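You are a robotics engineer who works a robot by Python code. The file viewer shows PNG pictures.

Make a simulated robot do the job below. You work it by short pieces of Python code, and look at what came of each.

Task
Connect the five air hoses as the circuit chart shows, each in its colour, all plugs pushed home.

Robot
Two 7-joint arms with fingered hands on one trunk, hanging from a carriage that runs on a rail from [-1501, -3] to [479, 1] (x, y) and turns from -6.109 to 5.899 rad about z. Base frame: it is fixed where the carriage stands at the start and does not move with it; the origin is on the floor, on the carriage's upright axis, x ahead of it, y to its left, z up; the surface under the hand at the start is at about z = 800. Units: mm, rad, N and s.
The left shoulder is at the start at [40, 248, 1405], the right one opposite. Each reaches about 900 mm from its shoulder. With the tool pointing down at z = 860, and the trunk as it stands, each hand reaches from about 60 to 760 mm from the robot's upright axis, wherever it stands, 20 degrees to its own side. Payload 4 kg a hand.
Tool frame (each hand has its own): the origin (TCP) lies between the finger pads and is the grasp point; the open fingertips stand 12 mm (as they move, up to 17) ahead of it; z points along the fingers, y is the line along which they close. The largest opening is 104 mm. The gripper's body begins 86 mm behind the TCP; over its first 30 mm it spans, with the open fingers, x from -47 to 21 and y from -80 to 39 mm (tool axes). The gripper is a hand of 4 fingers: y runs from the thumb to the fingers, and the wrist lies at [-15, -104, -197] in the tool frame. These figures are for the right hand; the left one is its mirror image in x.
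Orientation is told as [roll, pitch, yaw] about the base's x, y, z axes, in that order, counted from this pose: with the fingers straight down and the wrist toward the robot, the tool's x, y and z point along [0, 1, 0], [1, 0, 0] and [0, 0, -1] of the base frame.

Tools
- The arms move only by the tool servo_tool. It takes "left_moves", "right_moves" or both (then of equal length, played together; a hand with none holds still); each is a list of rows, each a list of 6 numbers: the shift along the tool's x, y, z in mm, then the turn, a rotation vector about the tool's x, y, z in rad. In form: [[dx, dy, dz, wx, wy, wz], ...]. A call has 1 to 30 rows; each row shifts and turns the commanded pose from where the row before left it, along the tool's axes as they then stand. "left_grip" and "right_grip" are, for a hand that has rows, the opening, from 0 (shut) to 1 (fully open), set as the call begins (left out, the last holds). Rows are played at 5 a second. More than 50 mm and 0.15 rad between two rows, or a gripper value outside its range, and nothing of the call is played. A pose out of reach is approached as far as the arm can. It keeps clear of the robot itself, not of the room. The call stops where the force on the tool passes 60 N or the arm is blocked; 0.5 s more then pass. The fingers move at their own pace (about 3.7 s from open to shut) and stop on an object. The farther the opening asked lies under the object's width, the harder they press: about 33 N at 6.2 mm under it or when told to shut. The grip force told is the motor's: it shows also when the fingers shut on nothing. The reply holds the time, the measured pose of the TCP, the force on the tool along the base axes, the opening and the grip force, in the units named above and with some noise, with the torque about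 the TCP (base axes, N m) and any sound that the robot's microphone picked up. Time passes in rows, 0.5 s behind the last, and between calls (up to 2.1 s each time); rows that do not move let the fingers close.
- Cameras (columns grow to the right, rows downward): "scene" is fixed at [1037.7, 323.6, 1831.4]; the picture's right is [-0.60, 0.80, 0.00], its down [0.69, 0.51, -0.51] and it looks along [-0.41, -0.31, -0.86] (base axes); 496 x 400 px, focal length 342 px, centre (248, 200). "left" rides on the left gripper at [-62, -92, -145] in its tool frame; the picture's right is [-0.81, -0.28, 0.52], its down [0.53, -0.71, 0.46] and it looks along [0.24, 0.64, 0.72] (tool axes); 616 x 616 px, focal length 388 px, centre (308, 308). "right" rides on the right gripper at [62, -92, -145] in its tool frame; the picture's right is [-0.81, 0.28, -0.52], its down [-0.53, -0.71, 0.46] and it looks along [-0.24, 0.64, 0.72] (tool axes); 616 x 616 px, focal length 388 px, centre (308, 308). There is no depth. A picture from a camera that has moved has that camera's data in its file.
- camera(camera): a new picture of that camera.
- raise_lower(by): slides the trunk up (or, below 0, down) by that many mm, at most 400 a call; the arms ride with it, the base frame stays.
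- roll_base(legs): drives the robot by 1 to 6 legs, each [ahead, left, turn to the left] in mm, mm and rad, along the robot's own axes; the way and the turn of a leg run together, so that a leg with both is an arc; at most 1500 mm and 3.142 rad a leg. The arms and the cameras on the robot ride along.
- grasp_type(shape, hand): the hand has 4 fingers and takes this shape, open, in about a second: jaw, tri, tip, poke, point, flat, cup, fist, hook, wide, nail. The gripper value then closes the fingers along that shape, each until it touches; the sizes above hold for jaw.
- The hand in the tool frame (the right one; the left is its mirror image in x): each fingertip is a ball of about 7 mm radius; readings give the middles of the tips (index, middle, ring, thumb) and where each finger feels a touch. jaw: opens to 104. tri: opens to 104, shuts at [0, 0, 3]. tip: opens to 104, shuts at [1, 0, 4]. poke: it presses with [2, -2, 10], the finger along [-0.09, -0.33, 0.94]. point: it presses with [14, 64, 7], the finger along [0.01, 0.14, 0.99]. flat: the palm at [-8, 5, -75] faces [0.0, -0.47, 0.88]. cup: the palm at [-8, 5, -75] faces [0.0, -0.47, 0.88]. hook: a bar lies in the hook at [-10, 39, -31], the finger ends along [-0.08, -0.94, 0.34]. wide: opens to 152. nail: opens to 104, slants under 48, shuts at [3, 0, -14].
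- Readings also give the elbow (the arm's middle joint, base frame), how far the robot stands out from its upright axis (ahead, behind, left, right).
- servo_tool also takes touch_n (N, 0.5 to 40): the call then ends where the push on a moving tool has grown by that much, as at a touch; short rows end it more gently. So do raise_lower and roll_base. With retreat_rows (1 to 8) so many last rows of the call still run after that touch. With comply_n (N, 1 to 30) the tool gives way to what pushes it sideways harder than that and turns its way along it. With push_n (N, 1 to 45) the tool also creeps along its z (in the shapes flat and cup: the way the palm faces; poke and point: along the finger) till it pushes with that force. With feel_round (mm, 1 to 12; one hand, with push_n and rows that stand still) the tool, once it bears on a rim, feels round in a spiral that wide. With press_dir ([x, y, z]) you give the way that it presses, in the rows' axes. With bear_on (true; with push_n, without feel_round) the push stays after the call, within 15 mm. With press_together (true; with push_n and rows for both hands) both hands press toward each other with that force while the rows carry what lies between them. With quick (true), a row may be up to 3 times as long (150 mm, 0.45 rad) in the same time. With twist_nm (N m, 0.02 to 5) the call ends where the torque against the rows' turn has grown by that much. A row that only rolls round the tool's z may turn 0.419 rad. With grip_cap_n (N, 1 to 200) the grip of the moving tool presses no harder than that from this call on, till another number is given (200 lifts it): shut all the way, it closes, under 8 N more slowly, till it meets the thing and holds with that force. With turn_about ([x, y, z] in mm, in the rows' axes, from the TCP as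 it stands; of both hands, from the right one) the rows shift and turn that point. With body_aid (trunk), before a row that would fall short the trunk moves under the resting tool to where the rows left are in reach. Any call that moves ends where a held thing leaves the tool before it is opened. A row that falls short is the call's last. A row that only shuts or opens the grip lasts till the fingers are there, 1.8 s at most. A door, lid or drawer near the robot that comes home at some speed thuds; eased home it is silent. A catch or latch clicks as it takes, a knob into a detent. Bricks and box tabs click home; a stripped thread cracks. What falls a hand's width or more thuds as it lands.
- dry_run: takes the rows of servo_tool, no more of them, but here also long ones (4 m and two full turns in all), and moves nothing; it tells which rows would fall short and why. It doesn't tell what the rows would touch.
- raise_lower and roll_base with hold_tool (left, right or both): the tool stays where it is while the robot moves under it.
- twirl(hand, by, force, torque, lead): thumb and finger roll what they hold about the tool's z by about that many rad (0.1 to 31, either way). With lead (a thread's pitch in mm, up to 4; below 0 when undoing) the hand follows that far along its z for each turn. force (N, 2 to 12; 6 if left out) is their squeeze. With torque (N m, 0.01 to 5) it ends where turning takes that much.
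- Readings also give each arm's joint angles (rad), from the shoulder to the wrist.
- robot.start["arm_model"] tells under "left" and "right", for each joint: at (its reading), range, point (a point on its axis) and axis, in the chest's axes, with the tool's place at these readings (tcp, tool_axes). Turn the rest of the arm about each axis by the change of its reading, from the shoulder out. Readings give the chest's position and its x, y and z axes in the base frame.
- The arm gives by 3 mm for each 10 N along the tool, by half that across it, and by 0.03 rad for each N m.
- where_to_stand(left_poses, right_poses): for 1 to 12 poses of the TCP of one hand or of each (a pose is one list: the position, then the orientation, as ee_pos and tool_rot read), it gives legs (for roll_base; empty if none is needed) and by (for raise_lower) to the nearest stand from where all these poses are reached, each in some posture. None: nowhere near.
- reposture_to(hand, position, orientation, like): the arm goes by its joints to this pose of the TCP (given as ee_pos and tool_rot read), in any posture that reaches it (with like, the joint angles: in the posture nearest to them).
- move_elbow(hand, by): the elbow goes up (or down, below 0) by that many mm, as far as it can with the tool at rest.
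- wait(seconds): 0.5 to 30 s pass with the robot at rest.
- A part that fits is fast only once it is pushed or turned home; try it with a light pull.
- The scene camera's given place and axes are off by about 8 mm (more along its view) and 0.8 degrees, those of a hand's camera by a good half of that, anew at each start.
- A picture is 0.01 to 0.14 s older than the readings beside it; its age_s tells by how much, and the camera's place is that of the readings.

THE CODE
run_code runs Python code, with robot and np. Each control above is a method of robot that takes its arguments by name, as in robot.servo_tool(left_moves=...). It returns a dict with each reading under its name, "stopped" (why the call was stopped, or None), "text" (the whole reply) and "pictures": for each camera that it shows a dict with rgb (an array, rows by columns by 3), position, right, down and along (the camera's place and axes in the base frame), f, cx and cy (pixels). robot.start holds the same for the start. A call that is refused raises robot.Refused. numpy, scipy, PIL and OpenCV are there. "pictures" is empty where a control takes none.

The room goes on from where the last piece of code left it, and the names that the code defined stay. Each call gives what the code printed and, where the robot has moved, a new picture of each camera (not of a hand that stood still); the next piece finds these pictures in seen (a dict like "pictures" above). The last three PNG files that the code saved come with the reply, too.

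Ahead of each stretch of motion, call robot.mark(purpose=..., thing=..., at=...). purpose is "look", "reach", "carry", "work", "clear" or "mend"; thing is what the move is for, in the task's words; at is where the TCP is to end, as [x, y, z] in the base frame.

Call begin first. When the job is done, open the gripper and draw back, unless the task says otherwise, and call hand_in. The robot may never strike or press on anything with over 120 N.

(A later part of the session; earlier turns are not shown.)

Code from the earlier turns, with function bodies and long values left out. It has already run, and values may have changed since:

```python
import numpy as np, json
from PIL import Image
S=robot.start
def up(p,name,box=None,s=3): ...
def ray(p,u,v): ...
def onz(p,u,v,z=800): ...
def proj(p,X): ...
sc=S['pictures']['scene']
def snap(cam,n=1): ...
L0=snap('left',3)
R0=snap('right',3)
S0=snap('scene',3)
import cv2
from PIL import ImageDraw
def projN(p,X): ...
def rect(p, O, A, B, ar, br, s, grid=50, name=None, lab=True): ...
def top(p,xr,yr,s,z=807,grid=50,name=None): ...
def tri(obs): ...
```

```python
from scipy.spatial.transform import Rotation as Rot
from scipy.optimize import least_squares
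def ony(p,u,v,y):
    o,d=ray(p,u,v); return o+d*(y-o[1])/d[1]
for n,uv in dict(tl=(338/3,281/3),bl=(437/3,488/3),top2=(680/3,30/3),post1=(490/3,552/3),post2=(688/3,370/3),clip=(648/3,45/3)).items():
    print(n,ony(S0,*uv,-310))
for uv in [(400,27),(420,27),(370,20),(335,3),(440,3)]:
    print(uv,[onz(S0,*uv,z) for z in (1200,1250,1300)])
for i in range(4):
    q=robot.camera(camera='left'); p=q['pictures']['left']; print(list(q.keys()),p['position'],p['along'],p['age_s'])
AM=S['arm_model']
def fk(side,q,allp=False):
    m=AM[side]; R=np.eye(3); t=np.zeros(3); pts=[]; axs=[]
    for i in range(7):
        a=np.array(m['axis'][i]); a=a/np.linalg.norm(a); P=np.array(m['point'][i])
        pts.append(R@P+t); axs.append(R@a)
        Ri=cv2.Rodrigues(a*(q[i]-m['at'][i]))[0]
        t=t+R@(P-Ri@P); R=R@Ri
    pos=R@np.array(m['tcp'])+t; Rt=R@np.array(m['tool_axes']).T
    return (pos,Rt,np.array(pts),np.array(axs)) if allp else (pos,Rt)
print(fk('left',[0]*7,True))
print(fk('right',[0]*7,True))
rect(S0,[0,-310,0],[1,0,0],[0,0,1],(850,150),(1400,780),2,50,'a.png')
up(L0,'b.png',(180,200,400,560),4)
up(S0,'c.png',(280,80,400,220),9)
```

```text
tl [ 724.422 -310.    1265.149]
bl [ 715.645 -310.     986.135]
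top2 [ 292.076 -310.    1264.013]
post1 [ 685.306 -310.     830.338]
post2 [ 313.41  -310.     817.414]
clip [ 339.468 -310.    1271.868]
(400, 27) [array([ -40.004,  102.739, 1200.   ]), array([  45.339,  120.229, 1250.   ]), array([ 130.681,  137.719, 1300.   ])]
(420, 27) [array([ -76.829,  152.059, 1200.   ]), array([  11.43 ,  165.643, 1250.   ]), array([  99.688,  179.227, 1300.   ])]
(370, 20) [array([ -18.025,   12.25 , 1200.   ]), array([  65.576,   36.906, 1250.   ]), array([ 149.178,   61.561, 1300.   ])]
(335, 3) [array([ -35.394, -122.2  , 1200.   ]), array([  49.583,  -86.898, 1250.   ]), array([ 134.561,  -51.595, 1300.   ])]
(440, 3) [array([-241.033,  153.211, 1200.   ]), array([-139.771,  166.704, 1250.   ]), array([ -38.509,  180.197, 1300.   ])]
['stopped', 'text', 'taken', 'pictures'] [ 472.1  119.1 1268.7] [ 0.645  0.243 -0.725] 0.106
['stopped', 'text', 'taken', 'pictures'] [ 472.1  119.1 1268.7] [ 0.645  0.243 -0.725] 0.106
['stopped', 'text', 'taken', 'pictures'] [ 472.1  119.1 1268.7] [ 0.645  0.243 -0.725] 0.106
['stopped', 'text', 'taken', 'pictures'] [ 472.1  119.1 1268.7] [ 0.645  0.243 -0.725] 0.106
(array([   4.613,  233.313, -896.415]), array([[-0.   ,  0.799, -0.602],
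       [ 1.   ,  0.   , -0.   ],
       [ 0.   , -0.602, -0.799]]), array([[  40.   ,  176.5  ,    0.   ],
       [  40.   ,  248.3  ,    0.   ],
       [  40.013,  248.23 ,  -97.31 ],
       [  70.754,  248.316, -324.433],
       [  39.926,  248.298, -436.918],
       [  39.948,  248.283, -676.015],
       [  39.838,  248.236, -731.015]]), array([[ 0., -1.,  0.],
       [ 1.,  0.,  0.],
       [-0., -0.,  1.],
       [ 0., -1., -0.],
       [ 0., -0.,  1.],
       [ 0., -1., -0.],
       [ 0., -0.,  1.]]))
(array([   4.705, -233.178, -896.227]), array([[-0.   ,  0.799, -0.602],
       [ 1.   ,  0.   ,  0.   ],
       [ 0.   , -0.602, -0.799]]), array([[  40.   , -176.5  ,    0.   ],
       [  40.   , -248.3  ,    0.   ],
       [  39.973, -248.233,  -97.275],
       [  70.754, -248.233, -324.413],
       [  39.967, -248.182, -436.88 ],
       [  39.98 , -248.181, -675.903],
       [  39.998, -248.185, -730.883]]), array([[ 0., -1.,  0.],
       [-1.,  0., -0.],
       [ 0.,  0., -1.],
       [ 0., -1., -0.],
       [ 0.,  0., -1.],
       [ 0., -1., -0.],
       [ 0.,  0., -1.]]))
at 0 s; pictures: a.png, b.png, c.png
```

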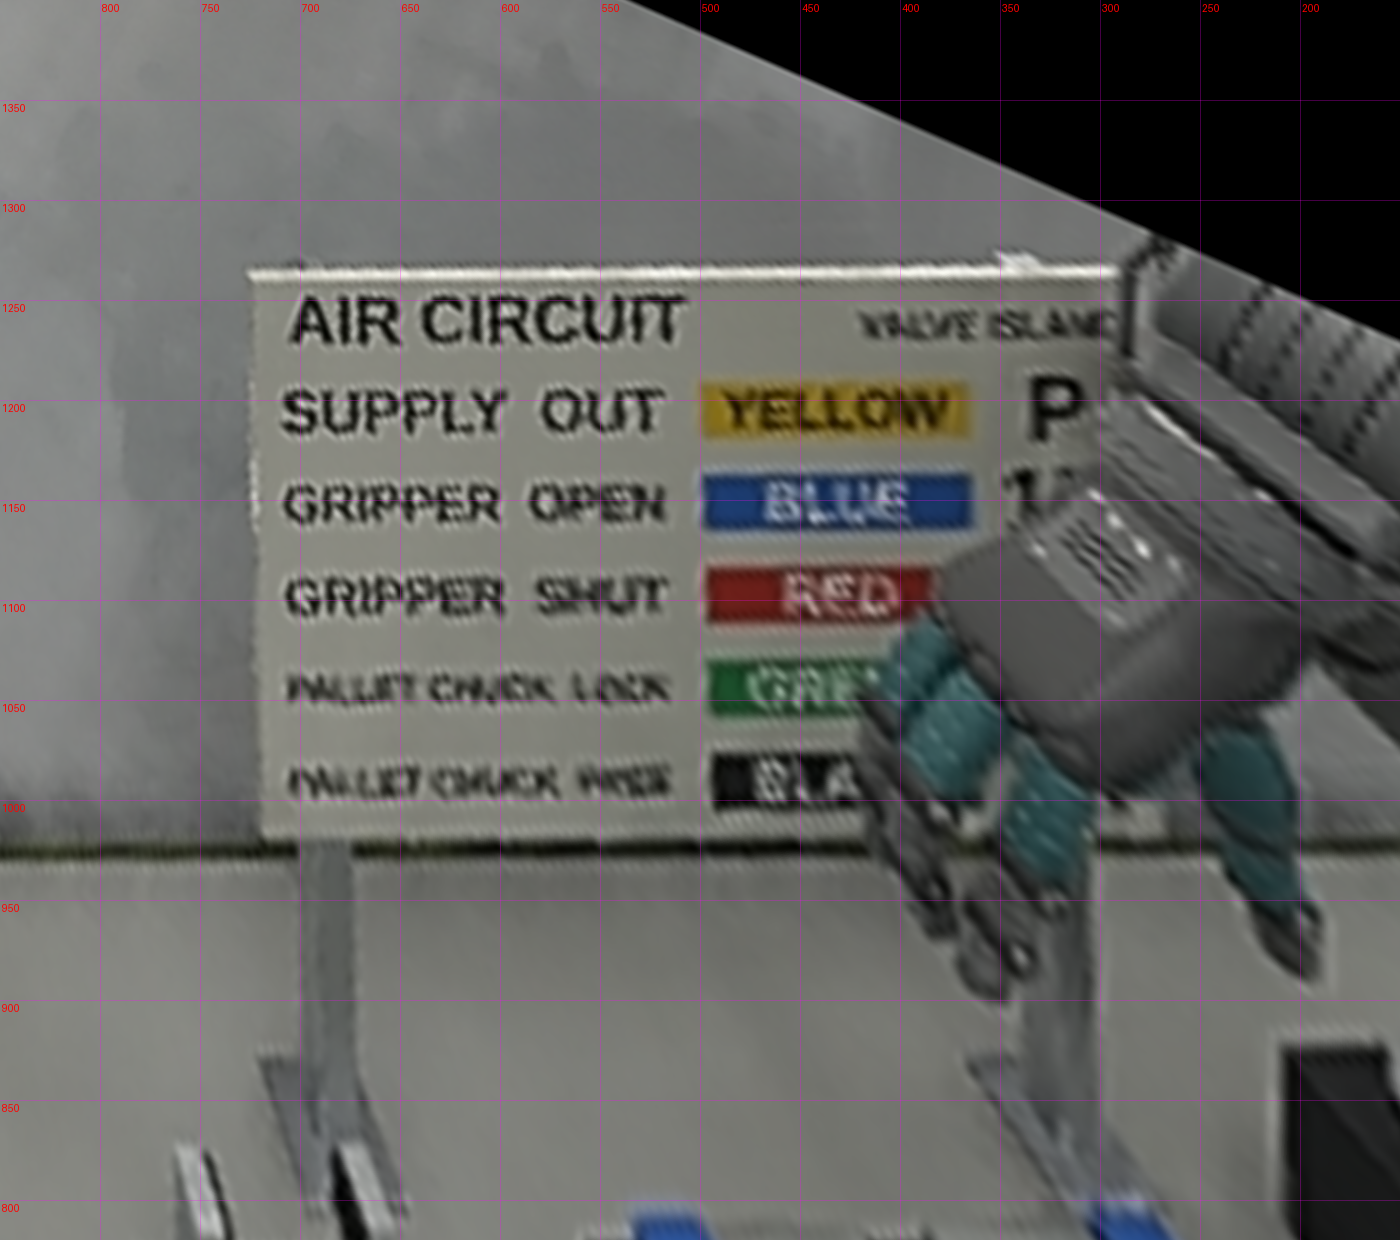

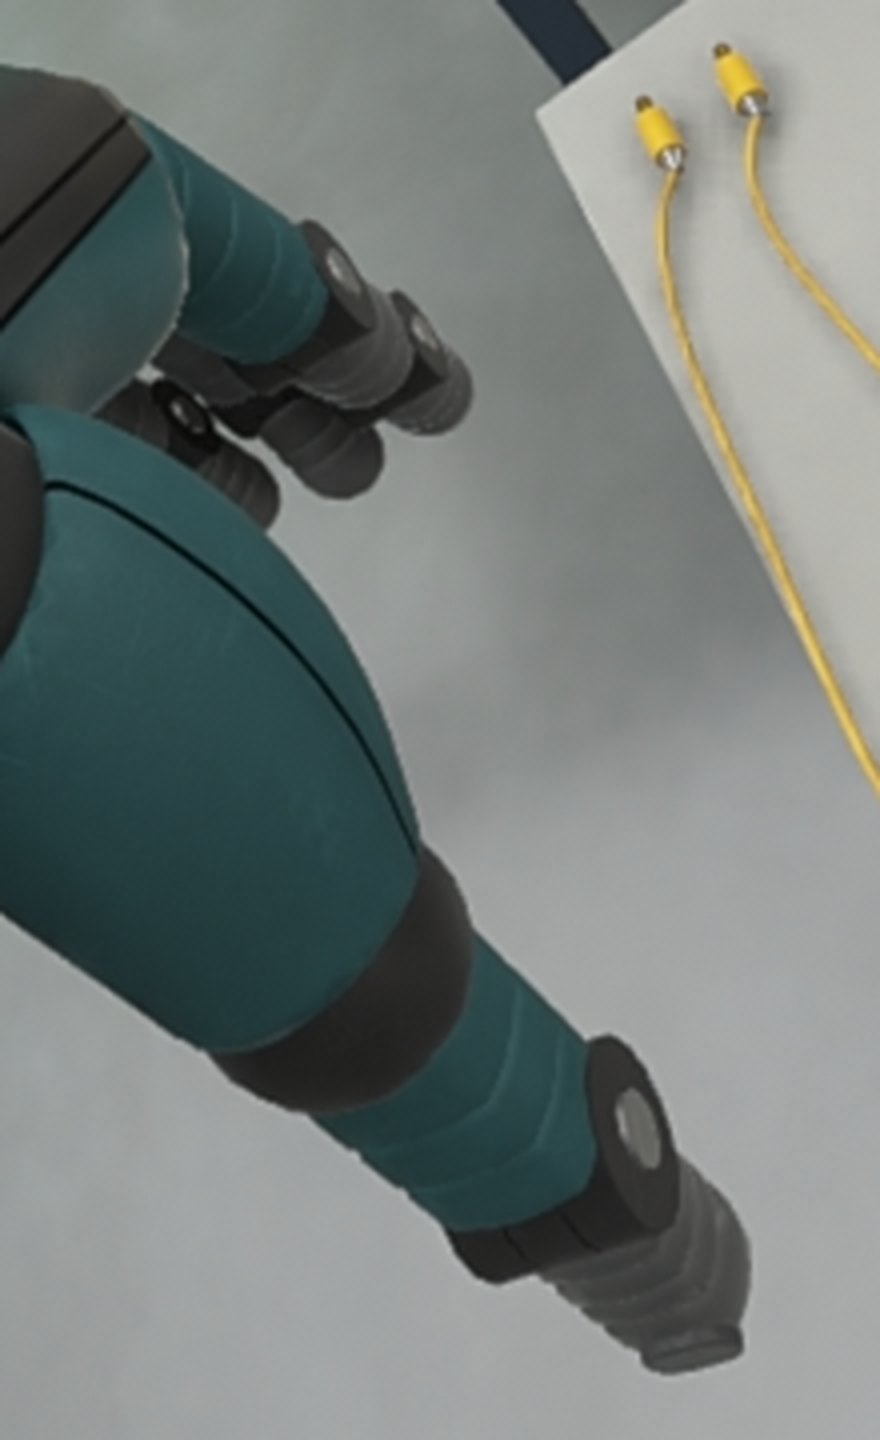

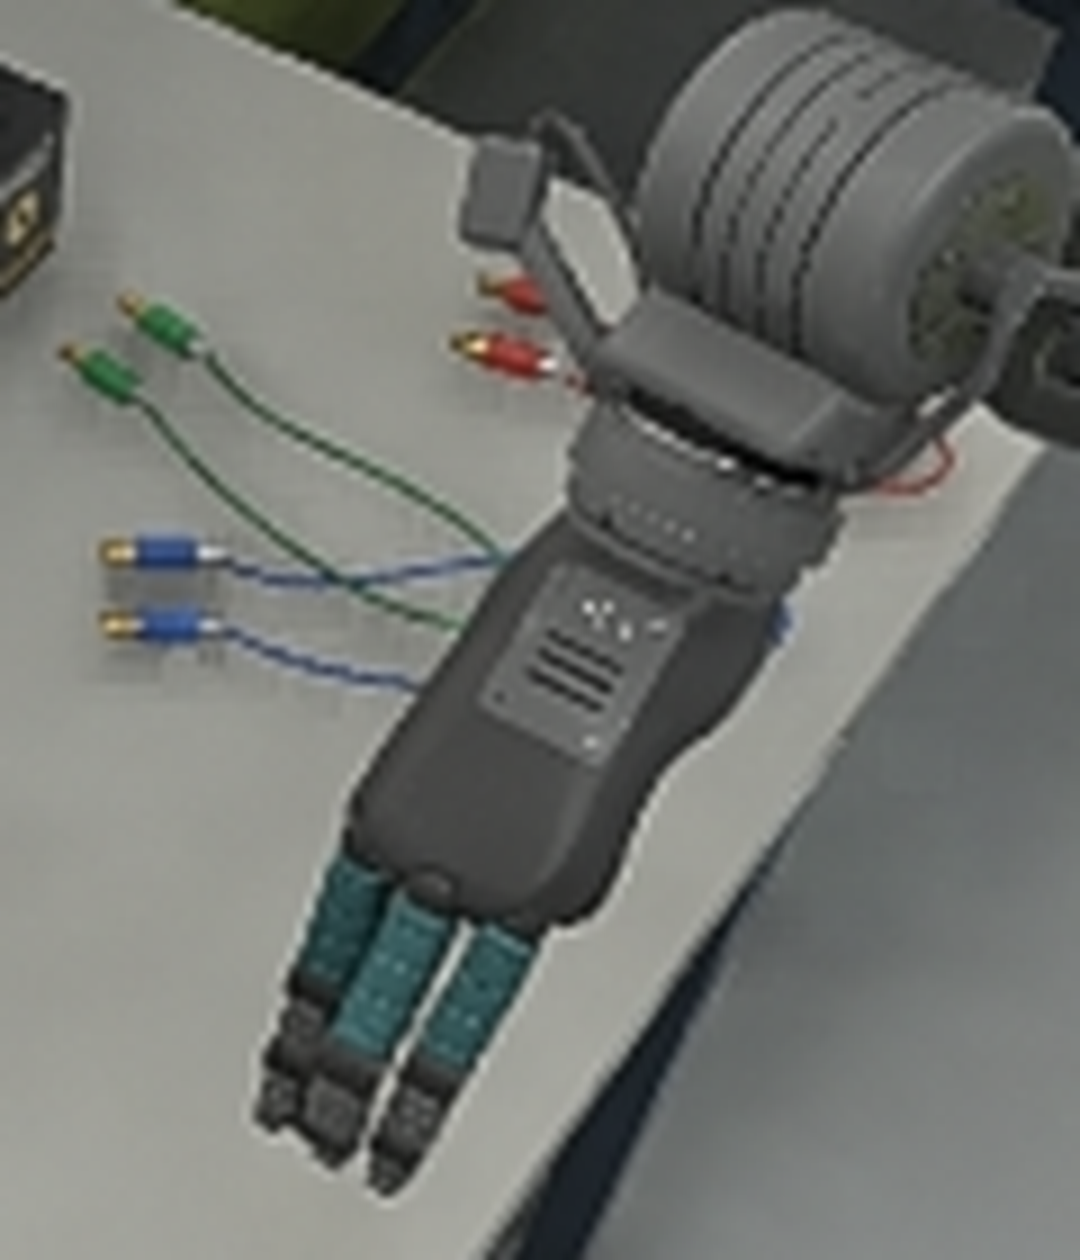

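```python
print(np.abs(robot.camera(camera='left')['pictures']['left']['rgb'].astype(float)-robot.camera(camera='left')['pictures']['left']['rgb']).mean())
R00=np.array([[0,1,0],[1,0,0],[0,0,-1.]]).T
def Rz(a): return Rot.from_euler('z',a).as_matrix()
def rpy2R(r): return Rot.from_euler('xyz',r).as_matrix()@R00
def R2rpy(R): return Rot.from_matrix(R@R00.T).as_euler('xyz')
def plugR(phi,tau,side='left'):
    phi=np.radians(phi);tau=np.radians(tau)
    d=np.array([np.cos(phi),np.sin(phi),0]); u=np.array([0,0,1.])
    z=d*np.sin(tau)-u*np.cos(tau); x=(d*np.cos(tau)+u*np.sin(tau))*(-1 if side=='left' else 1)
    return np.stack([x,np.cross(z,x),z],1)
def ik(side,P,R,base,q0=None,w=0.02,qref=None):
    x0,h,zc=base; Pc=Rz(h).T@(np.array(P,float)-[x0,0,zc]); Rc=Rz(h).T@R
    rg=np.array(AM[side]['range']); mid=rg.mean(1); half=(rg[:,1]-rg[:,0])/2
    if q0 is None: q0=np.array(AM[side]['at'])
    def f(q):
        p,r=fk(side,q)
        reg=w*((q-mid)/half)**3 if qref is None else w*(q-qref)
        return np.r_[(p-Pc)/100,cv2.Rodrigues(r@Rc.T)[0].ravel(),reg]
    s=least_squares(f,np.clip(q0,rg[:,0]+1e-3,rg[:,1]-1e-3),bounds=(rg[:,0],rg[:,1]),max_nfev=60)
    q=s.x; err=np.linalg.norm(s.fun[:6])
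    pts=fk(side,q,True)[2]@Rz(h).T+[x0,0,zc]
    return q,err,np.min(np.minimum(q-rg[:,0],rg[:,1]-q)),pts
poses=dict(y=([980,160,810],0),k=([930,-30,810],-5),sup=([944,-185,840],-90),op=([785,-185,840],-90),A1=([581,-185,840],-90),B2=([390,-185,840],-90),ch=([130,-185,840],-90),g=([110,-135,810],-98),b=([220,-68,810],-58),r=([-10,-17,810],-72))
import time
t0=time.time()
for h in (0,-45,-90):
  for x0 in (-200,0,200,400):
    out=[]
    for n,(P,phi) in poses.items():
        q,e,m,pts=ik('left',P,plugR(phi,25),(x0,np.radians(h),1405))
        out.append(f"{n}:{m:.2f}" if e<0.01 else f"{n}: -- ")
    print(h,x0,' '.join(out))
print(time.time()-t0)
```

```text
0.9523018918311126
0 -200 y: --  k: --  sup: --  op: --  A1: --  B2: --  ch:0.46 g:0.60 b:0.47 r:0.72
0 0 y: --  k: --  sup: --  op: --  A1:0.06 B2:0.43 ch:0.50 g:0.67 b:0.55 r:0.60
0 200 y: --  k: --  sup: --  op:0.01 A1:0.43 B2:0.49 ch:0.48 g:0.63 b:0.54 r:0.23
0 400 y:0.35 k: --  sup:0.23 op:0.43 A1:0.49 B2:0.50 ch:0.19 g:0.34 b:0.12 r: -- 
-45 -200 y: --  k: --  sup: --  op: --  A1:0.64 B2:0.82 ch:0.67 g:0.66 b:0.64 r:0.44
-45 0 y: --  k: --  sup: --  op:0.61 A1:0.81 B2:0.70 ch:0.52 g:0.66 b:0.48 r:0.18
-45 200 y:0.58 k:0.46 sup:0.85 op:0.81 A1:0.69 B2:0.60 ch:0.18 g:0.28 b:0.15 r: -- 
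-45 400 y:0.42 k:0.33 sup:0.80 op:0.69 A1:0.59 B2:0.31 ch: --  g: --  b: --  r: -- 
-90 -200 y: --  k: --  sup: --  op: --  A1:0.66 B2:0.41 ch:0.30 g:0.21 b:0.12 r:0.00
-90 0 y: --  k: --  sup: --  op:0.68 A1:0.41 B2:0.20 ch:0.42 g:0.31 b:0.01 r: -- 
-90 200 y:0.64 k:0.47 sup:0.57 op:0.41 A1:0.22 B2:0.39 ch:0.10 g:0.11 b: --  r: -- 
-90 400 y: --  k:0.21 sup:0.33 op:0.21 A1:0.40 B2:0.22 ch: --  g: --  b: --  r: -- 
13.420952558517456
at 0 s; pictures: none, as the robot has not moved
```

```python
for uv in [(381/3,922/3),(290/3,1030/3),(965/3,262/3)]: print(onz(S0,*uv,0))
# wall: white/green border seen in scene and in right camera
for y in (-450,-480,-510,-550,-600):
    print(y,ony(S0,0,888/3,y),ony(S0,170/3,737/3,y),ony(R0,454,5,y))
for y in (-450,-480,-510,-550,-600):
    print(y,ony(L0,455,82,y))
print(onz(L0,455,82,0),onz(L0,485,97,0))
up(L0,'a.png',(400,0,616,130),6)
up(R0,'b.png',(300,0,616,300),4)
for h in (-30,-40):
 for zc in (1405,1350):
  for x0 in (0,200):
    out=[]
    for n,(P,phi) in poses.items():
        q,e,m,pts=ik('left',P,plugR(phi,25),(x0,np.radians(h),zc))
        out.append(f"{n}:{m:.2f}/{q[3]:.1f}" if e<0.01 else f"{n}: -- ")
    print(h,zc,x0,' '.join(out))
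```

```text
[1070.039 -445.567    0.   ]
[1282.665 -435.903    0.   ]
[-993.491 -479.599    0.   ]
-450 [1264.11  -450.     787.355] [1056.765 -450.     785.349] [3796.443 -450.     861.59 ]
-480 [1272.89  -480.     746.867] [1057.504 -480.     744.784] [4090.043 -480.     822.333]
-510 [1281.67  -510.     706.379] [1058.244 -510.     704.218] [4383.642 -510.     783.075]
-550 [1293.377 -550.     652.396] [1059.229 -550.     650.131] [4775.107 -550.     730.732]
-600 [1308.01  -600.     584.916] [1060.462 -600.     582.522] [5264.44  -600.     665.303]
-450 [1921.135 -450.     273.047]
-480 [1997.52  -480.     220.562]
-510 [2073.906 -510.     168.076]
-550 [2175.753 -550.      98.095]
-600 [2303.062 -600.      10.619]
[2318.517 -606.07     0.   ] [2082.465 -622.124    0.   ]
-30 1405 0 y: --  k: --  sup: --  op: --  A1:0.72/1.3 B2:0.68/1.7 ch:0.52/1.7 g:0.67/1.7 b:0.55/1.7 r:0.32/1.5
-30 1405 200 y: --  k: --  sup: --  op:0.71/1.3 A1:0.68/1.7 B2:0.57/1.7 ch:0.26/1.2 g:0.39/1.3 b:0.28/1.4 r: -- 
-30 1350 0 y: --  k: --  sup: --  op: --  A1:0.75/1.5 B2:0.67/1.8 ch:0.53/1.8 g:0.64/1.9 b:0.58/1.9 r:0.44/1.7
-30 1350 200 y:0.53/0.7 k:0.38/0.4 sup:0.64/0.7 op:0.76/1.5 A1:0.66/1.9 B2:0.58/1.9 ch:0.29/1.4 g:0.44/1.5 b:0.39/1.6 r:0.03/0.9
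-40 1405 0 y: --  k: --  sup: --  op:0.30/0.3 A1:0.79/1.4 B2:0.72/1.8 ch:0.52/1.7 g:0.66/1.7 b:0.52/1.7 r:0.23/1.4
-40 1405 200 y:0.57/0.7 k:0.44/0.5 sup:0.73/0.8 op:0.79/1.4 A1:0.72/1.8 B2:0.59/1.8 ch:0.20/1.2 g:0.31/1.2 b:0.19/1.4 r: -- 
-40 1350 0 y: --  k: --  sup: --  op:0.74/0.8 A1:0.84/1.6 B2:0.57/1.9 ch:0.53/1.9 g:0.63/1.9 b:0.53/1.9 r:0.34/1.6
-40 1350 200 y:0.57/1.0 k:0.43/0.9 sup:0.77/1.0 op:0.84/1.6 A1:0.56/2.0 B2:0.58/1.9 ch:0.24/1.4 g:0.37/1.4 b:0.31/1.6 r: --
at 0 s; pictures: a.png, b.png
```

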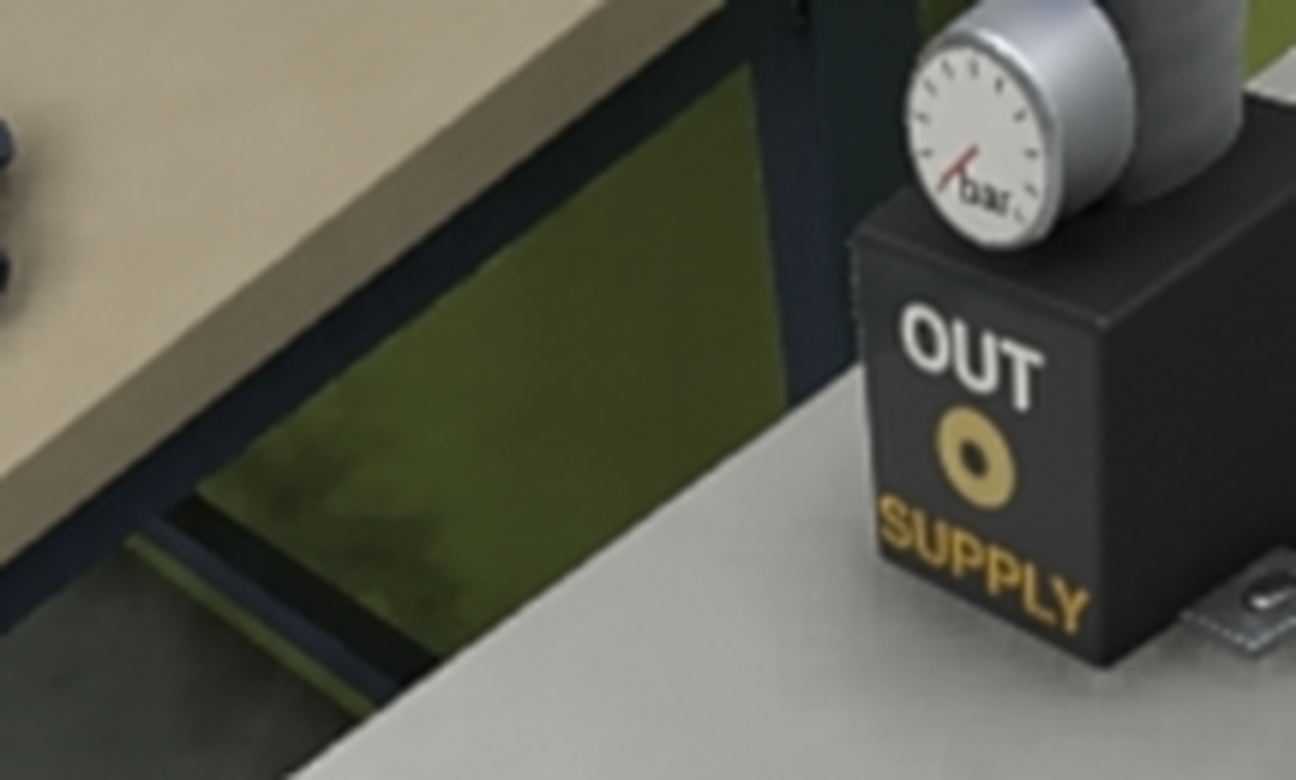

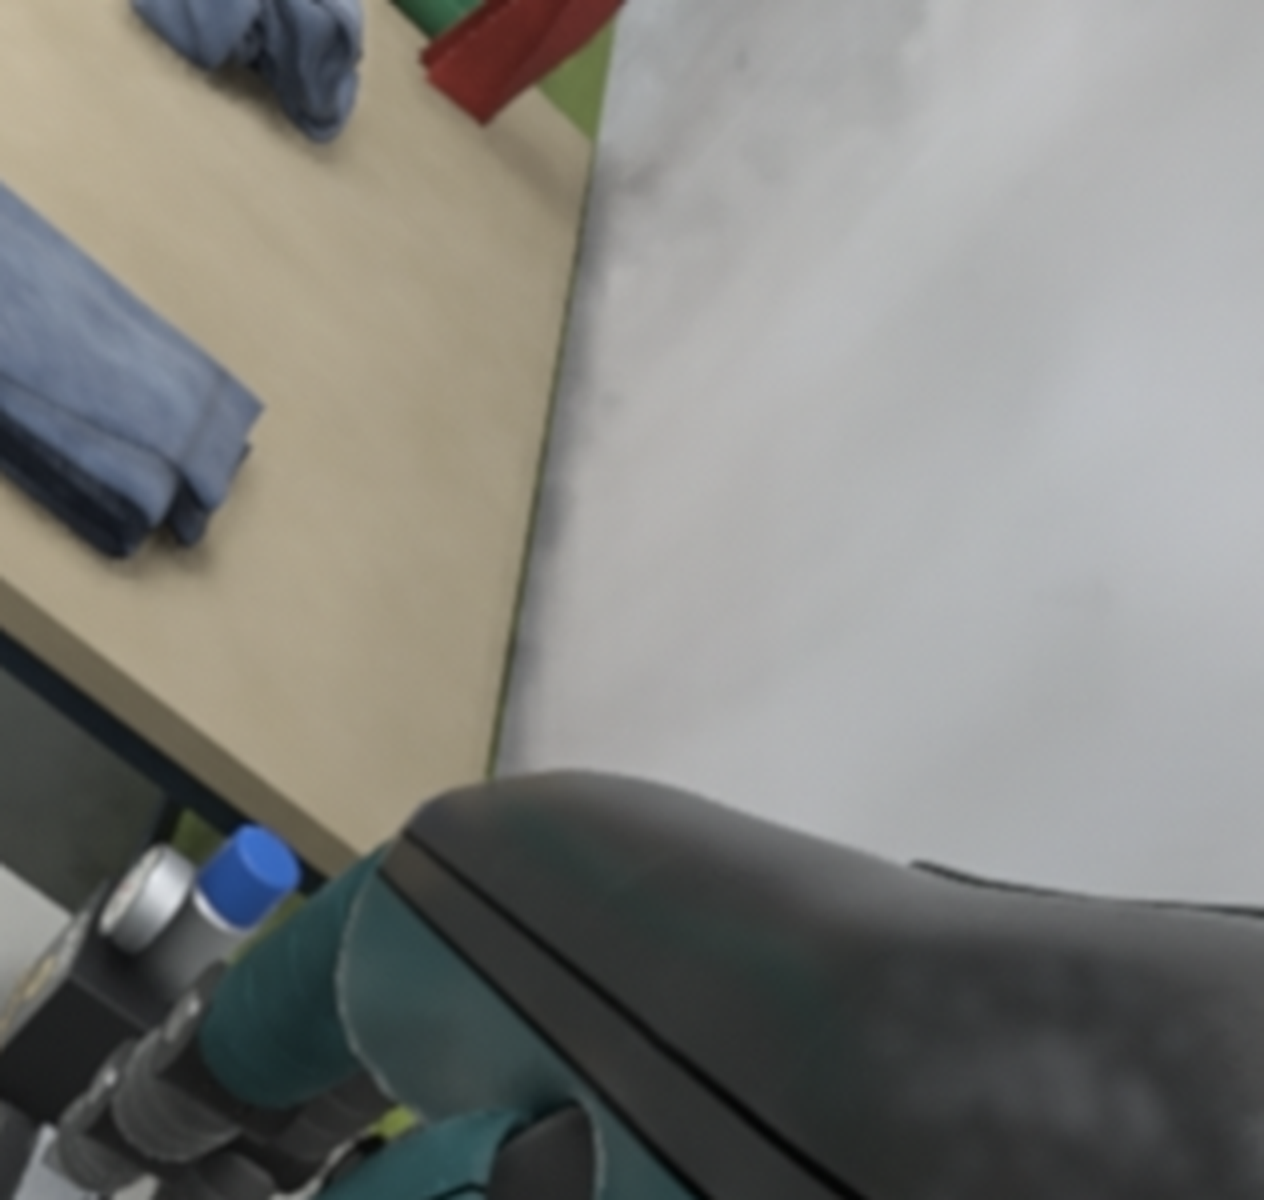

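```python
H=np.radians(-42)
qs=np.array(AM['right']['at'])
for P,rpy in [([0,-240,1050],[0,-0.5,-0.3]),([20,-240,1080],[0,-0.6,-0.3]),([60,-220,1100],[0,-0.6,-0.2]),([-40,-260,1080],[0,-0.7,-0.4])]:
    q,e,m,pts=ik('right',P,rpy2R(rpy),(20,H,1355),q0=np.array([-0.9,0.3,-0.4,2.3,0,-0.5,0.3]),qref=np.array([-0.9,0.3,-0.4,2.3,0,-0.5,0.3]))
    print(P,q,round(e,4),round(m,2),'elbow',pts[3],'wrist',pts[5])
    for s in np.linspace(0,1,5):
        p,r,pp,_=fk('right',qs+(q-qs)*s,True); print('   ',p+[0,0,1405],pp[3]+[0,0,1405],pp[5]+[0,0,1405])
```

```text
[0, -240, 1050] [-1.152  1.532 -0.736  2.513  1.173  1.276 -0.986] 0.3069 0.0 elbow [-348.415 -437.55  1320.704] wrist [-213.006 -193.442 1104.905]
    [ 491.9 -166.  1169.8] [ 181.5 -332.2 1123.7] [ 387.5 -181.  1367. ]
    [ 437.686 -111.689 1062.786] [  65.737 -421.481 1130.159] [ 322.87  -202.351 1231.93 ]
    [ 304.437  -61.385 1029.278] [ -15.577 -495.322 1199.858] [ 208.771 -229.231 1141.919]
    [ 197.696  -83.095 1064.673] [ -31.376 -546.991 1295.997] [  74.349 -262.359 1116.274]
    [ 141.832 -194.077 1088.311] [  18.992 -571.681 1370.704] [ -43.719 -299.667 1154.905]
[20, -240, 1080] [-1.152  1.458 -0.697  2.513  1.052  1.282 -0.965] 0.3593 0.0 elbow [-361.599 -421.319 1310.65 ] wrist [-199.726 -188.609 1100.563]
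    [ 491.9 -166.  1169.8] [ 181.5 -332.2 1123.7] [ 387.5 -181.  1367. ]
    [ 444.944 -113.087 1068.151] [  65.841 -416.587 1127.145] [ 324.178 -201.489 1234.323]
    [ 319.274  -60.495 1038.121] [ -18.564 -487.668 1191.774] [ 213.242 -225.785 1145.12 ]
    [ 211.341  -76.332 1080.072] [ -41.957 -539.707 1284.345] [  81.663 -254.755 1116.971]
    [ 156.353 -180.437 1115.935] [  -1.666 -568.44  1360.65 ] [ -37.084 -287.189 1150.563]
[60, -220, 1100] [-1.152  1.254 -0.591  2.513  0.902  1.057 -0.902] 0.4756 0.0 elbow [-391.122 -371.53  1283.912] wrist [-163.776 -181.658 1092.194]
    [ 491.9 -166.  1169.8] [ 181.5 -332.2 1123.7] [ 387.5 -181.  1367. ]
    [ 450.979 -117.626 1073.149] [  66.113 -402.823 1119.286] [ 327.609 -199.463 1240.765]
    [ 341.368  -63.644 1041.693] [ -26.299 -465.043 1170.867] [ 225.052 -217.984 1154.22 ]
    [ 233.973  -61.185 1081.357] [ -69.621 -515.433 1253.953] [ 102.111 -237.446 1120.82 ]
    [ 172.965 -137.359 1130.852] [ -56.921 -551.194 1333.912] [ -15.019 -257.968 1142.194]
[-40, -260, 1080] [-1.122  1.659 -0.915  2.513  1.084  1.578 -0.964] 0.1759 0.0 elbow [-325.29  -460.965 1339.902] wrist [-251.189 -192.476 1123.302]
    [ 491.9 -166.  1169.8] [ 181.5 -332.2 1123.7] [ 387.5 -181.  1367. ]
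    [ 437.434 -101.543 1062.488] [  67.142 -429.072 1135.229] [ 317.814 -197.633 1225.184]
    [ 286.46   -50.174 1034.932] [  -8.811 -506.85  1212.746] [ 191.821 -228.108 1131.861]
    [ 174.398  -92.2   1085.438] [ -13.376 -556.962 1315.158] [  45.319 -272.425 1114.94 ]
    [ 126.268 -235.422 1123.559] [  51.846 -573.608 1389.902] [ -72.741 -324.498 1173.302]
at 0 s; pictures: none, as the robot has not moved
```

```python
H=np.radians(-50)
for qp in ([-0.85,0.2,-0.25,2.35,0.18,0.9,0.47],[-0.8,0.15,-0.3,2.35,0.1,1.1,0.3],[-0.9,0.15,-0.25,2.35,0.0,1.2,0.3]):
    qp=np.array(qp); p,r,pp,_=fk('right',qp,True)
    hand=np.array([[x,y,z] for x in(-47,24) for y in (-68,74) for z in (-129,11)]+[[80,-92,-145]])@r.T+p
    B=lambda v: Rz(H)@v+[0,0,1340]
    hb=np.array([B(v) for v in hand])
    print(qp,'body tcp',p,R2rpy(r),'| base tcp',B(p),'elbow',B(pp[3]),'wrist',B(pp[5]),'hand box',hb.min(0),hb.max(0))
for s in np.linspace(0,1,6):
    p,r,pp,_=fk('right',qs+(qp-qs)*s,True); print('   ',p+[0,0,1405],pp[3]+[0,0,1405],pp[5]+[0,0,1405])
poses['r']=([30,-5,810],-72)
for x0 in (0,160):
    for n,(P,phi) in poses.items():
        q,e,m,pts=ik('left',P,plugR(phi,25),(x0,H,1340))
        if e<0.01: print(x0,n,round(m,2),q,pts[3])
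```

```text
[-0.85  0.2  -0.25  2.35  0.18  0.9   0.47] body tcp [ 312.806 -149.817 -148.598] [ 2.052 -0.953 -1.45 ] | base tcp [  86.301 -335.924 1191.402] elbow [-349.741  -58.043 1106.766] wrist [ -53.243 -239.32  1045.775] hand box [ -67.049 -410.527 1077.285] [ 126.882 -181.646 1266.999]
[-0.8   0.15 -0.3   2.35  0.1   1.1   0.3 ] body tcp [ 289.907 -147.553 -104.088] [ 2.502 -0.966 -1.999] | base tcp [  73.316 -316.927 1235.912] elbow [-330.08   -54.246 1094.486] wrist [ -30.149 -235.833 1054.995] hand box [ -82.017 -375.011 1105.188] [ 125.561 -172.715 1309.954]
[-0.9   0.15 -0.25  2.35  0.    1.2   0.3 ] body tcp [ 260.718 -148.265 -116.139] [ 2.648 -1.041 -2.164] | base tcp [  54.009 -295.025 1223.861] elbow [-346.002  -37.548 1116.55 ] wrist [ -57.116 -226.084 1042.449] hand box [-101.849 -346.416 1096.555] [ 104.565 -159.914 1298.365]
    [ 491.9 -166.  1169.8] [ 181.5 -332.2 1123.7] [ 387.5 -181.  1367. ]
    [ 520.664 -110.998 1149.773] [ 106.474 -323.686 1095.017] [ 362.771 -181.611 1291.533]
    [ 511.573  -79.791 1165.237] [  26.118 -315.122 1086.358] [ 322.297 -182.76  1225.104]
    [ 464.27   -80.618 1203.011] [ -54.228 -306.514 1098.531] [ 268.814 -184.413 1170.834]
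    [ 379.352 -108.252 1248.184] [-129.171 -297.867 1130.929] [ 205.637 -186.532 1131.103]
    [ 260.718 -148.265 1288.861] [-193.643 -289.188 1181.55 ] [ 136.477 -189.077 1107.449]
0 op 0.94 [ 0.346  0.534 -0.155  1.101  0.296 -0.708  1.043] [ 419.135  137.469 1085.373]
0 A1 0.72 [-0.13   0.47  -0.196  1.789 -0.09  -0.965  1.461] [ 319.427  225.996 1046.616]
0 B2 0.44 [-0.285  0.493 -0.588  2.069 -0.48  -1.219  1.875] [ 284.779  262.627 1050.868]
0 ch 0.53 [-0.484  0.129 -1.029  1.928 -1.098 -1.419  2.083] [ 139.727  244.164 1044.824]
0 g 0.58 [-0.516  0.295 -1.096  1.932 -1.099 -1.331  2.163] [ 174.976  283.776 1056.165]
0 b 0.44 [-0.708  0.156 -0.753  1.997 -1.131 -1.507  2.449] [ 114.374  296.283 1079.429]
0 r 0.3 [-0.788  0.191 -1.165  1.745 -1.367 -1.621  2.702] [  99.715  320.103 1103.003]
160 y 0.66 [ 0.379  0.256  0.757  0.985 -0.834 -1.186  2.02 ] [ 541.16    91.458 1061.632]
160 k 0.47 [ 0.475  0.069  0.491  0.964 -0.937 -1.344  2.211] [ 514.426   21.092 1065.445]
160 sup 0.92 [ 0.341  0.522 -0.135  1.106  0.287 -0.713  1.029] [ 576.457  136.2   1083.221]
160 op 0.83 [-0.05   0.496 -0.169  1.681 -0.003 -0.919  1.394] [ 500.872  213.137 1051.028]
160 A1 0.47 [-0.274  0.502 -0.516  2.045 -0.414 -1.174  1.823] [ 451.099  261.585 1051.965]
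160 B2 0.46 [-0.447  0.253 -0.836  2.054 -0.898 -1.327  1.965] [ 344.392  258.464 1042.61 ]
160 ch 0.27 [-0.528 -0.129 -1.267  1.55  -1.301 -1.557  2.306] [ 223.75   199.839 1060.667]
160 g 0.4 [-0.562 -0.006 -1.315  1.546 -1.317 -1.471  2.345] [ 244.704  235.84  1061.494]
160 b 0.31 [-0.74  -0.023 -1.031  1.694 -1.337 -1.666  2.695] [ 217.259  265.513 1090.227]
160 r 0.04 [-0.805 -0.177 -1.318  1.161 -1.453 -1.747  2.965] [ 167.724  242.721 1116.573]
at 0 s; pictures: none, as the robot has not moved
```

```python
qp=np.array([-1.0,0.2,-0.08,2.38,0.0,1.25,0.3]); p,r,pp,_=fk('right',qp,True)
hand=np.array([[x,y,z] for x in(-47,24) for y in (-68,74) for z in (-129,11)]+[[80,-92,-145]])@r.T+p
hb=np.array([B(v) for v in hand]); print(B(p),B(pp[3]),B(pp[5]),hb.min(0),hb.max(0),np.linalg.norm(hand[:,:2],axis=1).max())
P=p+[0,0,1405]
robot.mark(purpose="clear",thing="right arm, away from the circuit chart",at=P.tolist())
r=robot.reposture_to(hand='right',position=P.tolist(),orientation=R2rpy(r).tolist(),like=qp.tolist())
print(r['text'])
```

```text
[  17.267 -306.434 1216.222] [-373.572  -37.499 1142.146] [-109.198 -248.234 1041.204] [-137.761 -358.111 1083.645] [  63.325 -181.3   1290.663] 359.89571043261645
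Traceback (most recent call last):
  File "code9", line 7, in <module>
    r=robot.reposture_to(hand='right',position=P.tolist(),orientation=R2rpy(r).tolist(),like=qp.tolist())
Refused: it found no way there; nothing moved
at 0 s; pictures: scene
```

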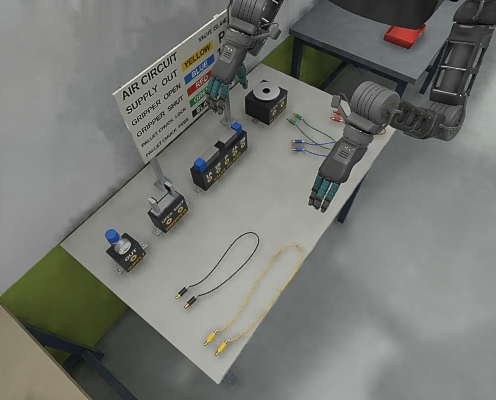

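```python
for s in np.linspace(0,1,9):
    p_,r_,pp_,_=fk('right',qs+(qp-qs)*s,True); print('   ',p_+[0,0,1405],pp_[3]+[0,0,1405],pp_[5]+[0,0,1405],p_+r_@[62,-92,-145]+[0,0,1405])
def rows_from(poses_):
    rows=[]
    for (P0,Ra),(P1,Rb) in zip(poses_[:-1],poses_[1:]):
        rows.append([float(v) for v in np.r_[Ra.T@(np.array(P1)-P0),Rot.from_matrix(Ra.T@Rb).as_rotvec()]])
    return rows
path=[fk('right',qs+(qp-qs)*s) for s in np.linspace(0,1,20)]
d=robot.dry_run(right_moves=rows_from(path)); print(d)
```

```text
[ 491.9 -166.  1169.8] [ 181.5 -332.2 1123.7] [ 387.5 -181.  1367. ] [ 399.914 -104.014 1314.815]
    [ 515.49  -139.309 1151.635] [ 131.803 -329.447 1103.042] [ 373.878 -188.505 1317.581] [ 390.17  -104.228 1279.687]
    [ 524.541 -121.58  1148.35 ] [  79.162 -326.7   1091.136] [ 353.13  -196.151 1271.109] [ 372.372 -107.217 1248.206]
    [ 518.088 -114.817 1157.259] [  25.114 -323.957 1088.385] [ 325.789 -203.906 1228.65 ] [ 346.829 -112.83  1220.501]
    [ 495.253 -118.613 1175.223] [ -28.751 -321.218 1094.924] [ 292.56  -211.739 1191.186] [ 313.964 -120.554 1196.746]
    [ 455.628 -130.657 1199.167] [ -80.838 -318.481 1110.614] [ 254.305 -219.618 1159.579] [ 274.384 -129.671 1177.191]
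    [ 399.652 -147.613 1226.341] [-129.595 -315.745 1135.039] [ 212.028 -227.51  1134.548] [ 228.935 -139.438 1162.138]
    [ 328.853 -166.132 1254.372] [-173.56  -313.011 1167.524] [ 166.848 -235.385 1116.639] [ 178.707 -149.241 1151.884]
    [ 245.841 -183.745 1281.222] [-211.401 -310.276 1207.146] [ 119.967 -243.212 1106.204] [ 125.004 -158.709 1146.67 ]
{'stopped': None, 'text': 'every row is in reach\nright fingertips at the last pose, as now bent (base frame): [[228.0, -193.0, 1336.0], [236.0, -208.0, 1336.0], [240.0, -224.0, 1332.0], [266.0, -167.0, 1229.0]]', 'every row is in reach': '', 'right fingertips at the last pose, as now bent (base frame)': [[228.0, -193.0, 1336.0], [236.0, -208.0, 1336.0], [240.0, -224.0, 1332.0], [266.0, -167.0, 1229.0]], 'pictures': {}}
at 0 s; pictures: scene
```

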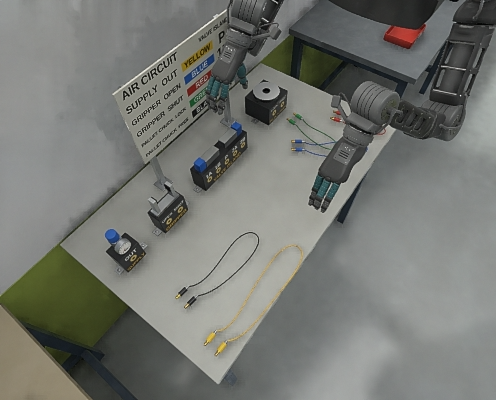

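```python
rows=rows_from(path)
print(max(np.linalg.norm(x[:3]) for x in rows),max(np.linalg.norm(x[3:]) for x in rows))
robot.mark(purpose="clear",thing="right arm, away from the circuit chart",at=P.tolist())
done=0
for a,b in ((0,8),(8,14),(14,19)):
    r=robot.servo_tool(right_moves=rows[a:b]); done=b
    print(r['stopped'],r['right_ee_pos'],r['right_elbow'],r['stands out'],r['right_joint angles'],r['chest position'])
    if r['stopped'] or r['right_elbow'][1]<-348: break
print(r['text'], r['pictures'].keys())
```

```text
38.55864229737255 0.11318651794753705
None [511.8, -115.5, 1164.3] [7.9, -337.6, 1091.5] [640.0, 94.0, 387.0, 404.0] [-0.194, 0.3, -0.255, 2.29, 0.054, -0.543, 0.483] [-0.5, -0.6, 1405.6]
None [407.8, -144.4, 1224.3] [-128.5, -304.4, 1129.3] [640.0, 199.0, 387.0, 363.0] [-0.644, 0.185, -0.14, 2.339, -0.042, 0.431, 0.417] [-0.6, -0.4, 1405.6]
None [246.8, -183.0, 1282.3] [-206.9, -330.8, 1209.3] [640.0, 282.0, 387.0, 389.0] [-0.993, 0.255, -0.101, 2.379, 0.044, 1.251, 0.239] [-0.5, -0.5, 1406.0]
t: 5.4
left_ee_pos: [564.4, 180.4, 1124.8]
left_tool_rot: [-0.001, -0.002, -0.001]
left_contact_force: [-0.3, 0.2, -0.1]
left_wrist_torque: [0.02, -0.03, 0.02]
left_opening: 103.6
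left_grasp_force: 0.1
left_shape: jaw
left_fingertips: [[-5.6, 57.9, 3.8], [11.0, 58.7, 4.1], [27.9, 60.4, 0.3], [0.7, -58.4, 1.7]]
left_joint angles: [0.408, 0.251, -0.307, 1.948, 0.161, -1.642, 0.374]
left_elbow: [193.7, 320.2, 1125.0]
right_ee_pos: [246.8, -183.0, 1282.3]
right_tool_rot: [2.869, -1.145, -2.426]
right_contact_force: [0.6, 0.2, -0.4]
right_wrist_torque: [0.0, 0.0, -0.02]
right_opening: 103.8
right_grasp_force: 0.0
right_shape: jaw
right_fingertips: [[5.8, 57.5, 3.6], [-10.8, 59.3, 3.8], [-27.9, 58.8, 0.0], [-0.4, -59.2, 1.9]]
right_joint angles: [-0.993, 0.255, -0.101, 2.379, 0.044, 1.251, 0.239]
right_elbow: [-206.9, -330.8, 1209.3]
right joints allow a turn about the tool's z of: [0.873, -1.222]
trunk travel left (down, up): [-527.0, 236.0]
robot x, y, heading: [0.3, 3.4, 0.002]
stands out: [640.0, 282.0, 387.0, 389.0]
chest position: [-0.5, -0.5, 1406.0]
chest axes: [[1.0, 0.0, 0.0002], [0.0, 1.0, 0.0001], [-0.0002, -0.0001, 1.0]] dict_keys([])
at 5 s; pictures: scene, right
```

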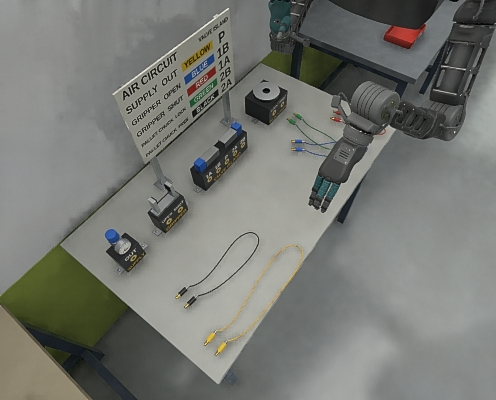

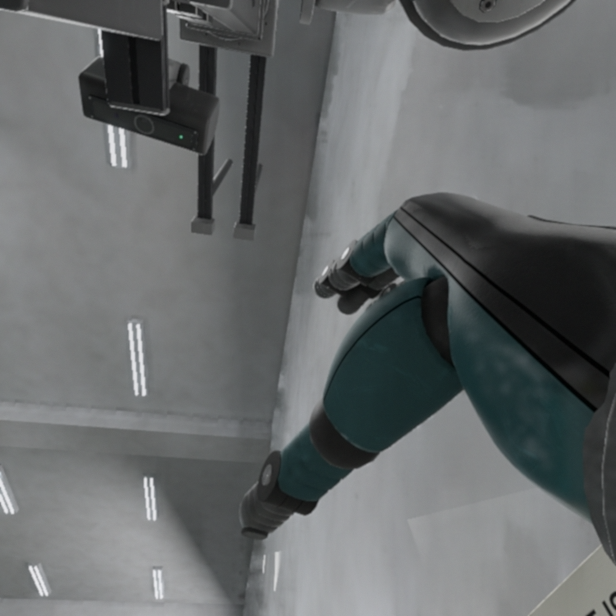

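```python
S1=snap('scene',4); L1=snap('left',2)
rect(S1,[0,-310,0],[1,0,0],[0,0,1],(750,250),(1290,970),2.4,0,'a.png')
rect(S1,[0,-186,0],[1,0,0],[0,0,1],(1000,60),(920,780),1.6,50,'b.png')
print(L1['position'],L1['right'],L1['down'],L1['along'])
print(L0['position'],L0['right'],L0['down'],L0['along'])
```

```text
[ 472.3  119.2 1268.8] [-0.277 -0.81  -0.517] [-0.713  0.534 -0.455] [ 0.645  0.243 -0.725]
[ 472.1  119.1 1268.7] [-0.277 -0.81  -0.517] [-0.713  0.534 -0.455] [ 0.645  0.243 -0.725]
at 5 s; pictures: a.png, b.png
```

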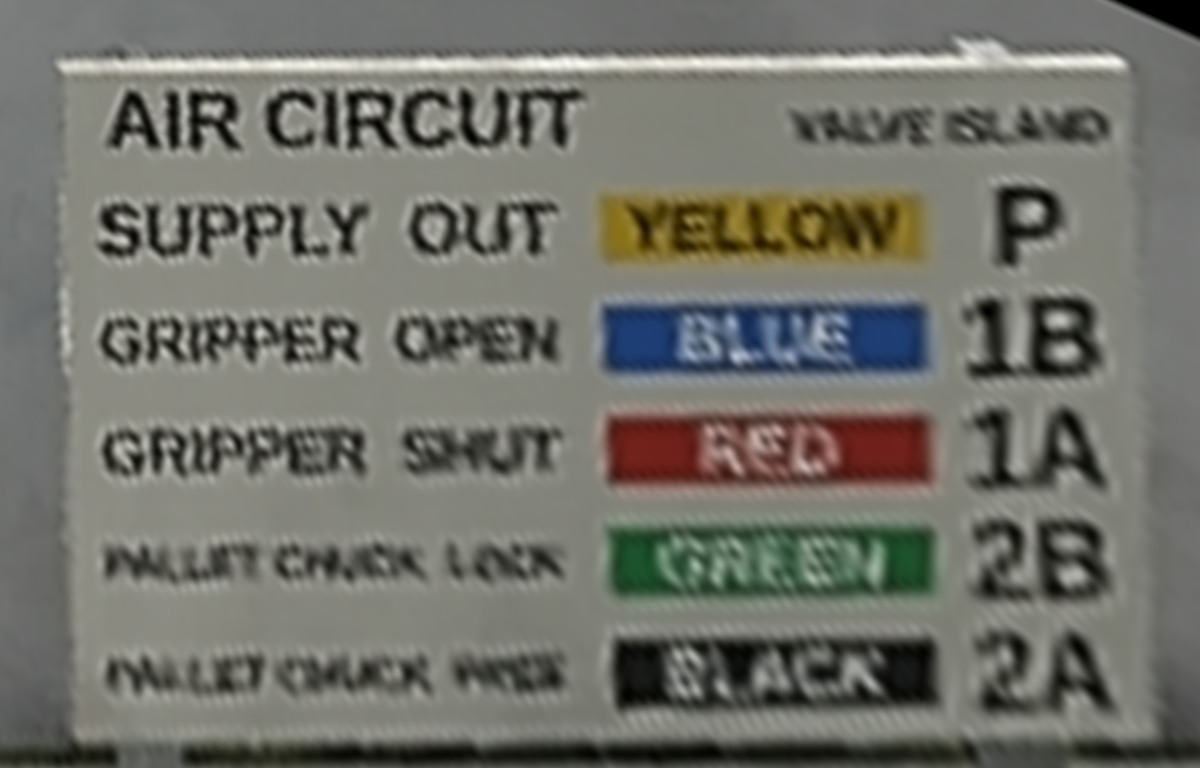

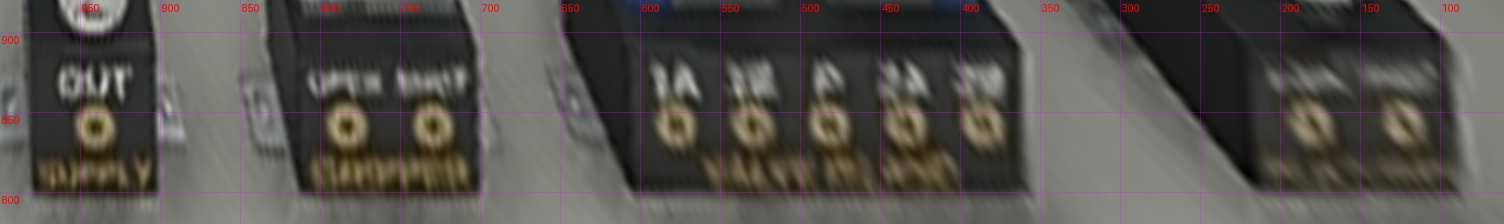

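```python
LOG=[]
def brief(r,extra=True):
    LOG.append({k:v for k,v in r.items() if k!='pictures'})
    global last; last=r
    print('t',r['t'],'stopped',r['stopped'],'pos',r['left_ee_pos'],'rot',r['left_tool_rot'],'F',r['left_contact_force'],'T',r['left_wrist_torque'],'open',r['left_opening'],'grip',r['left_grasp_force'])
    if extra:
        known=('t:','left_ee_pos','left_tool_rot','left_contact_force','left_wrist_torque','left_opening','left_grasp_force','right','trunk','robot x','stands','chest axes','left_shape','left joints')
        print('   ',' | '.join(l for l in r['text'].split('\n') if not l.startswith(known)))
    return r
robot.mark(purpose="reach",thing="blue hose, first plug",at=[564,180,1060])
r=brief(robot.roll_base(legs=[[0,0,float(H)]],hold_tool='left'))
print(r['robot x, y, heading'],r['right_ee_pos'],r['right_contact_force'])
if not r['stopped']:
    r=brief(robot.raise_lower(by=-65))
    L2=snap('left',2); L2['r']=LOG[-1]
    r=brief(robot.grasp_type(shape='nail',hand='left'))
    L3=snap('left',2); L3['r']=LOG[-1]
```

```text
t 11.8 stopped None pos [562.7, 185.1, 1123.8] rot [-0.003, 0.002, 0.008] F [0.5, 0.3, -0.1] T [0.01, 0.0, -0.01] open 103.6 grip 0.1
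    left_fingertips: [[-5.6, 57.9, 3.8], [11.0, 58.7, 4.1], [27.9, 60.4, 0.3], [0.7, -58.4, 1.7]] | left_joint angles: [-0.431, 0.253, 0.855, 2.489, 0.387, -1.66, 0.34] | left_elbow: [190.3, 303.4, 1117.3] | chest position: [-0.7, -0.5, 1405.4] | cut short: leg 1
[-2.3, 3.0, -0.761] [52.1, -303.4, 1282.9] [0.0, 0.1, 1.2]
t 13.2 stopped None pos [562.6, 184.6, 1059.4] rot [-0.003, 0.0, 0.008] F [0.9, -0.5, -0.5] T [-0.03, 0.04, 0.0] open 103.6 grip 0.0
    left_fingertips: [[-5.6, 57.9, 3.8], [11.0, 58.7, 4.1], [27.9, 60.4, 0.3], [0.7, -58.4, 1.7]] | left_joint angles: [-0.429, 0.255, 0.857, 2.491, 0.389, -1.663, 0.34] | left_elbow: [192.9, 302.6, 1049.2] | chest position: [-0.2, 0.3, 1339.7]
t 14.1 stopped None pos [563.7, 184.0, 1059.3] rot [-0.003, 0.002, 0.008] F [0.2, 1.1, 0.1] T [0.02, -0.02, 0.02] open 103.2 grip 0.1
    left_fingertips: [[0.0, 58.3, 3.4], [9.3, -2.4, -43.2], [24.4, -7.6, -51.7], [0.7, -58.4, 1.7]] | left_joint angles: [-0.431, 0.253, 0.857, 2.491, 0.387, -1.662, 0.34] | left_elbow: [189.3, 305.7, 1054.0] | chest position: [-0.2, 0.3, 1339.7]
at 14 s; pictures: scene, right, left
```

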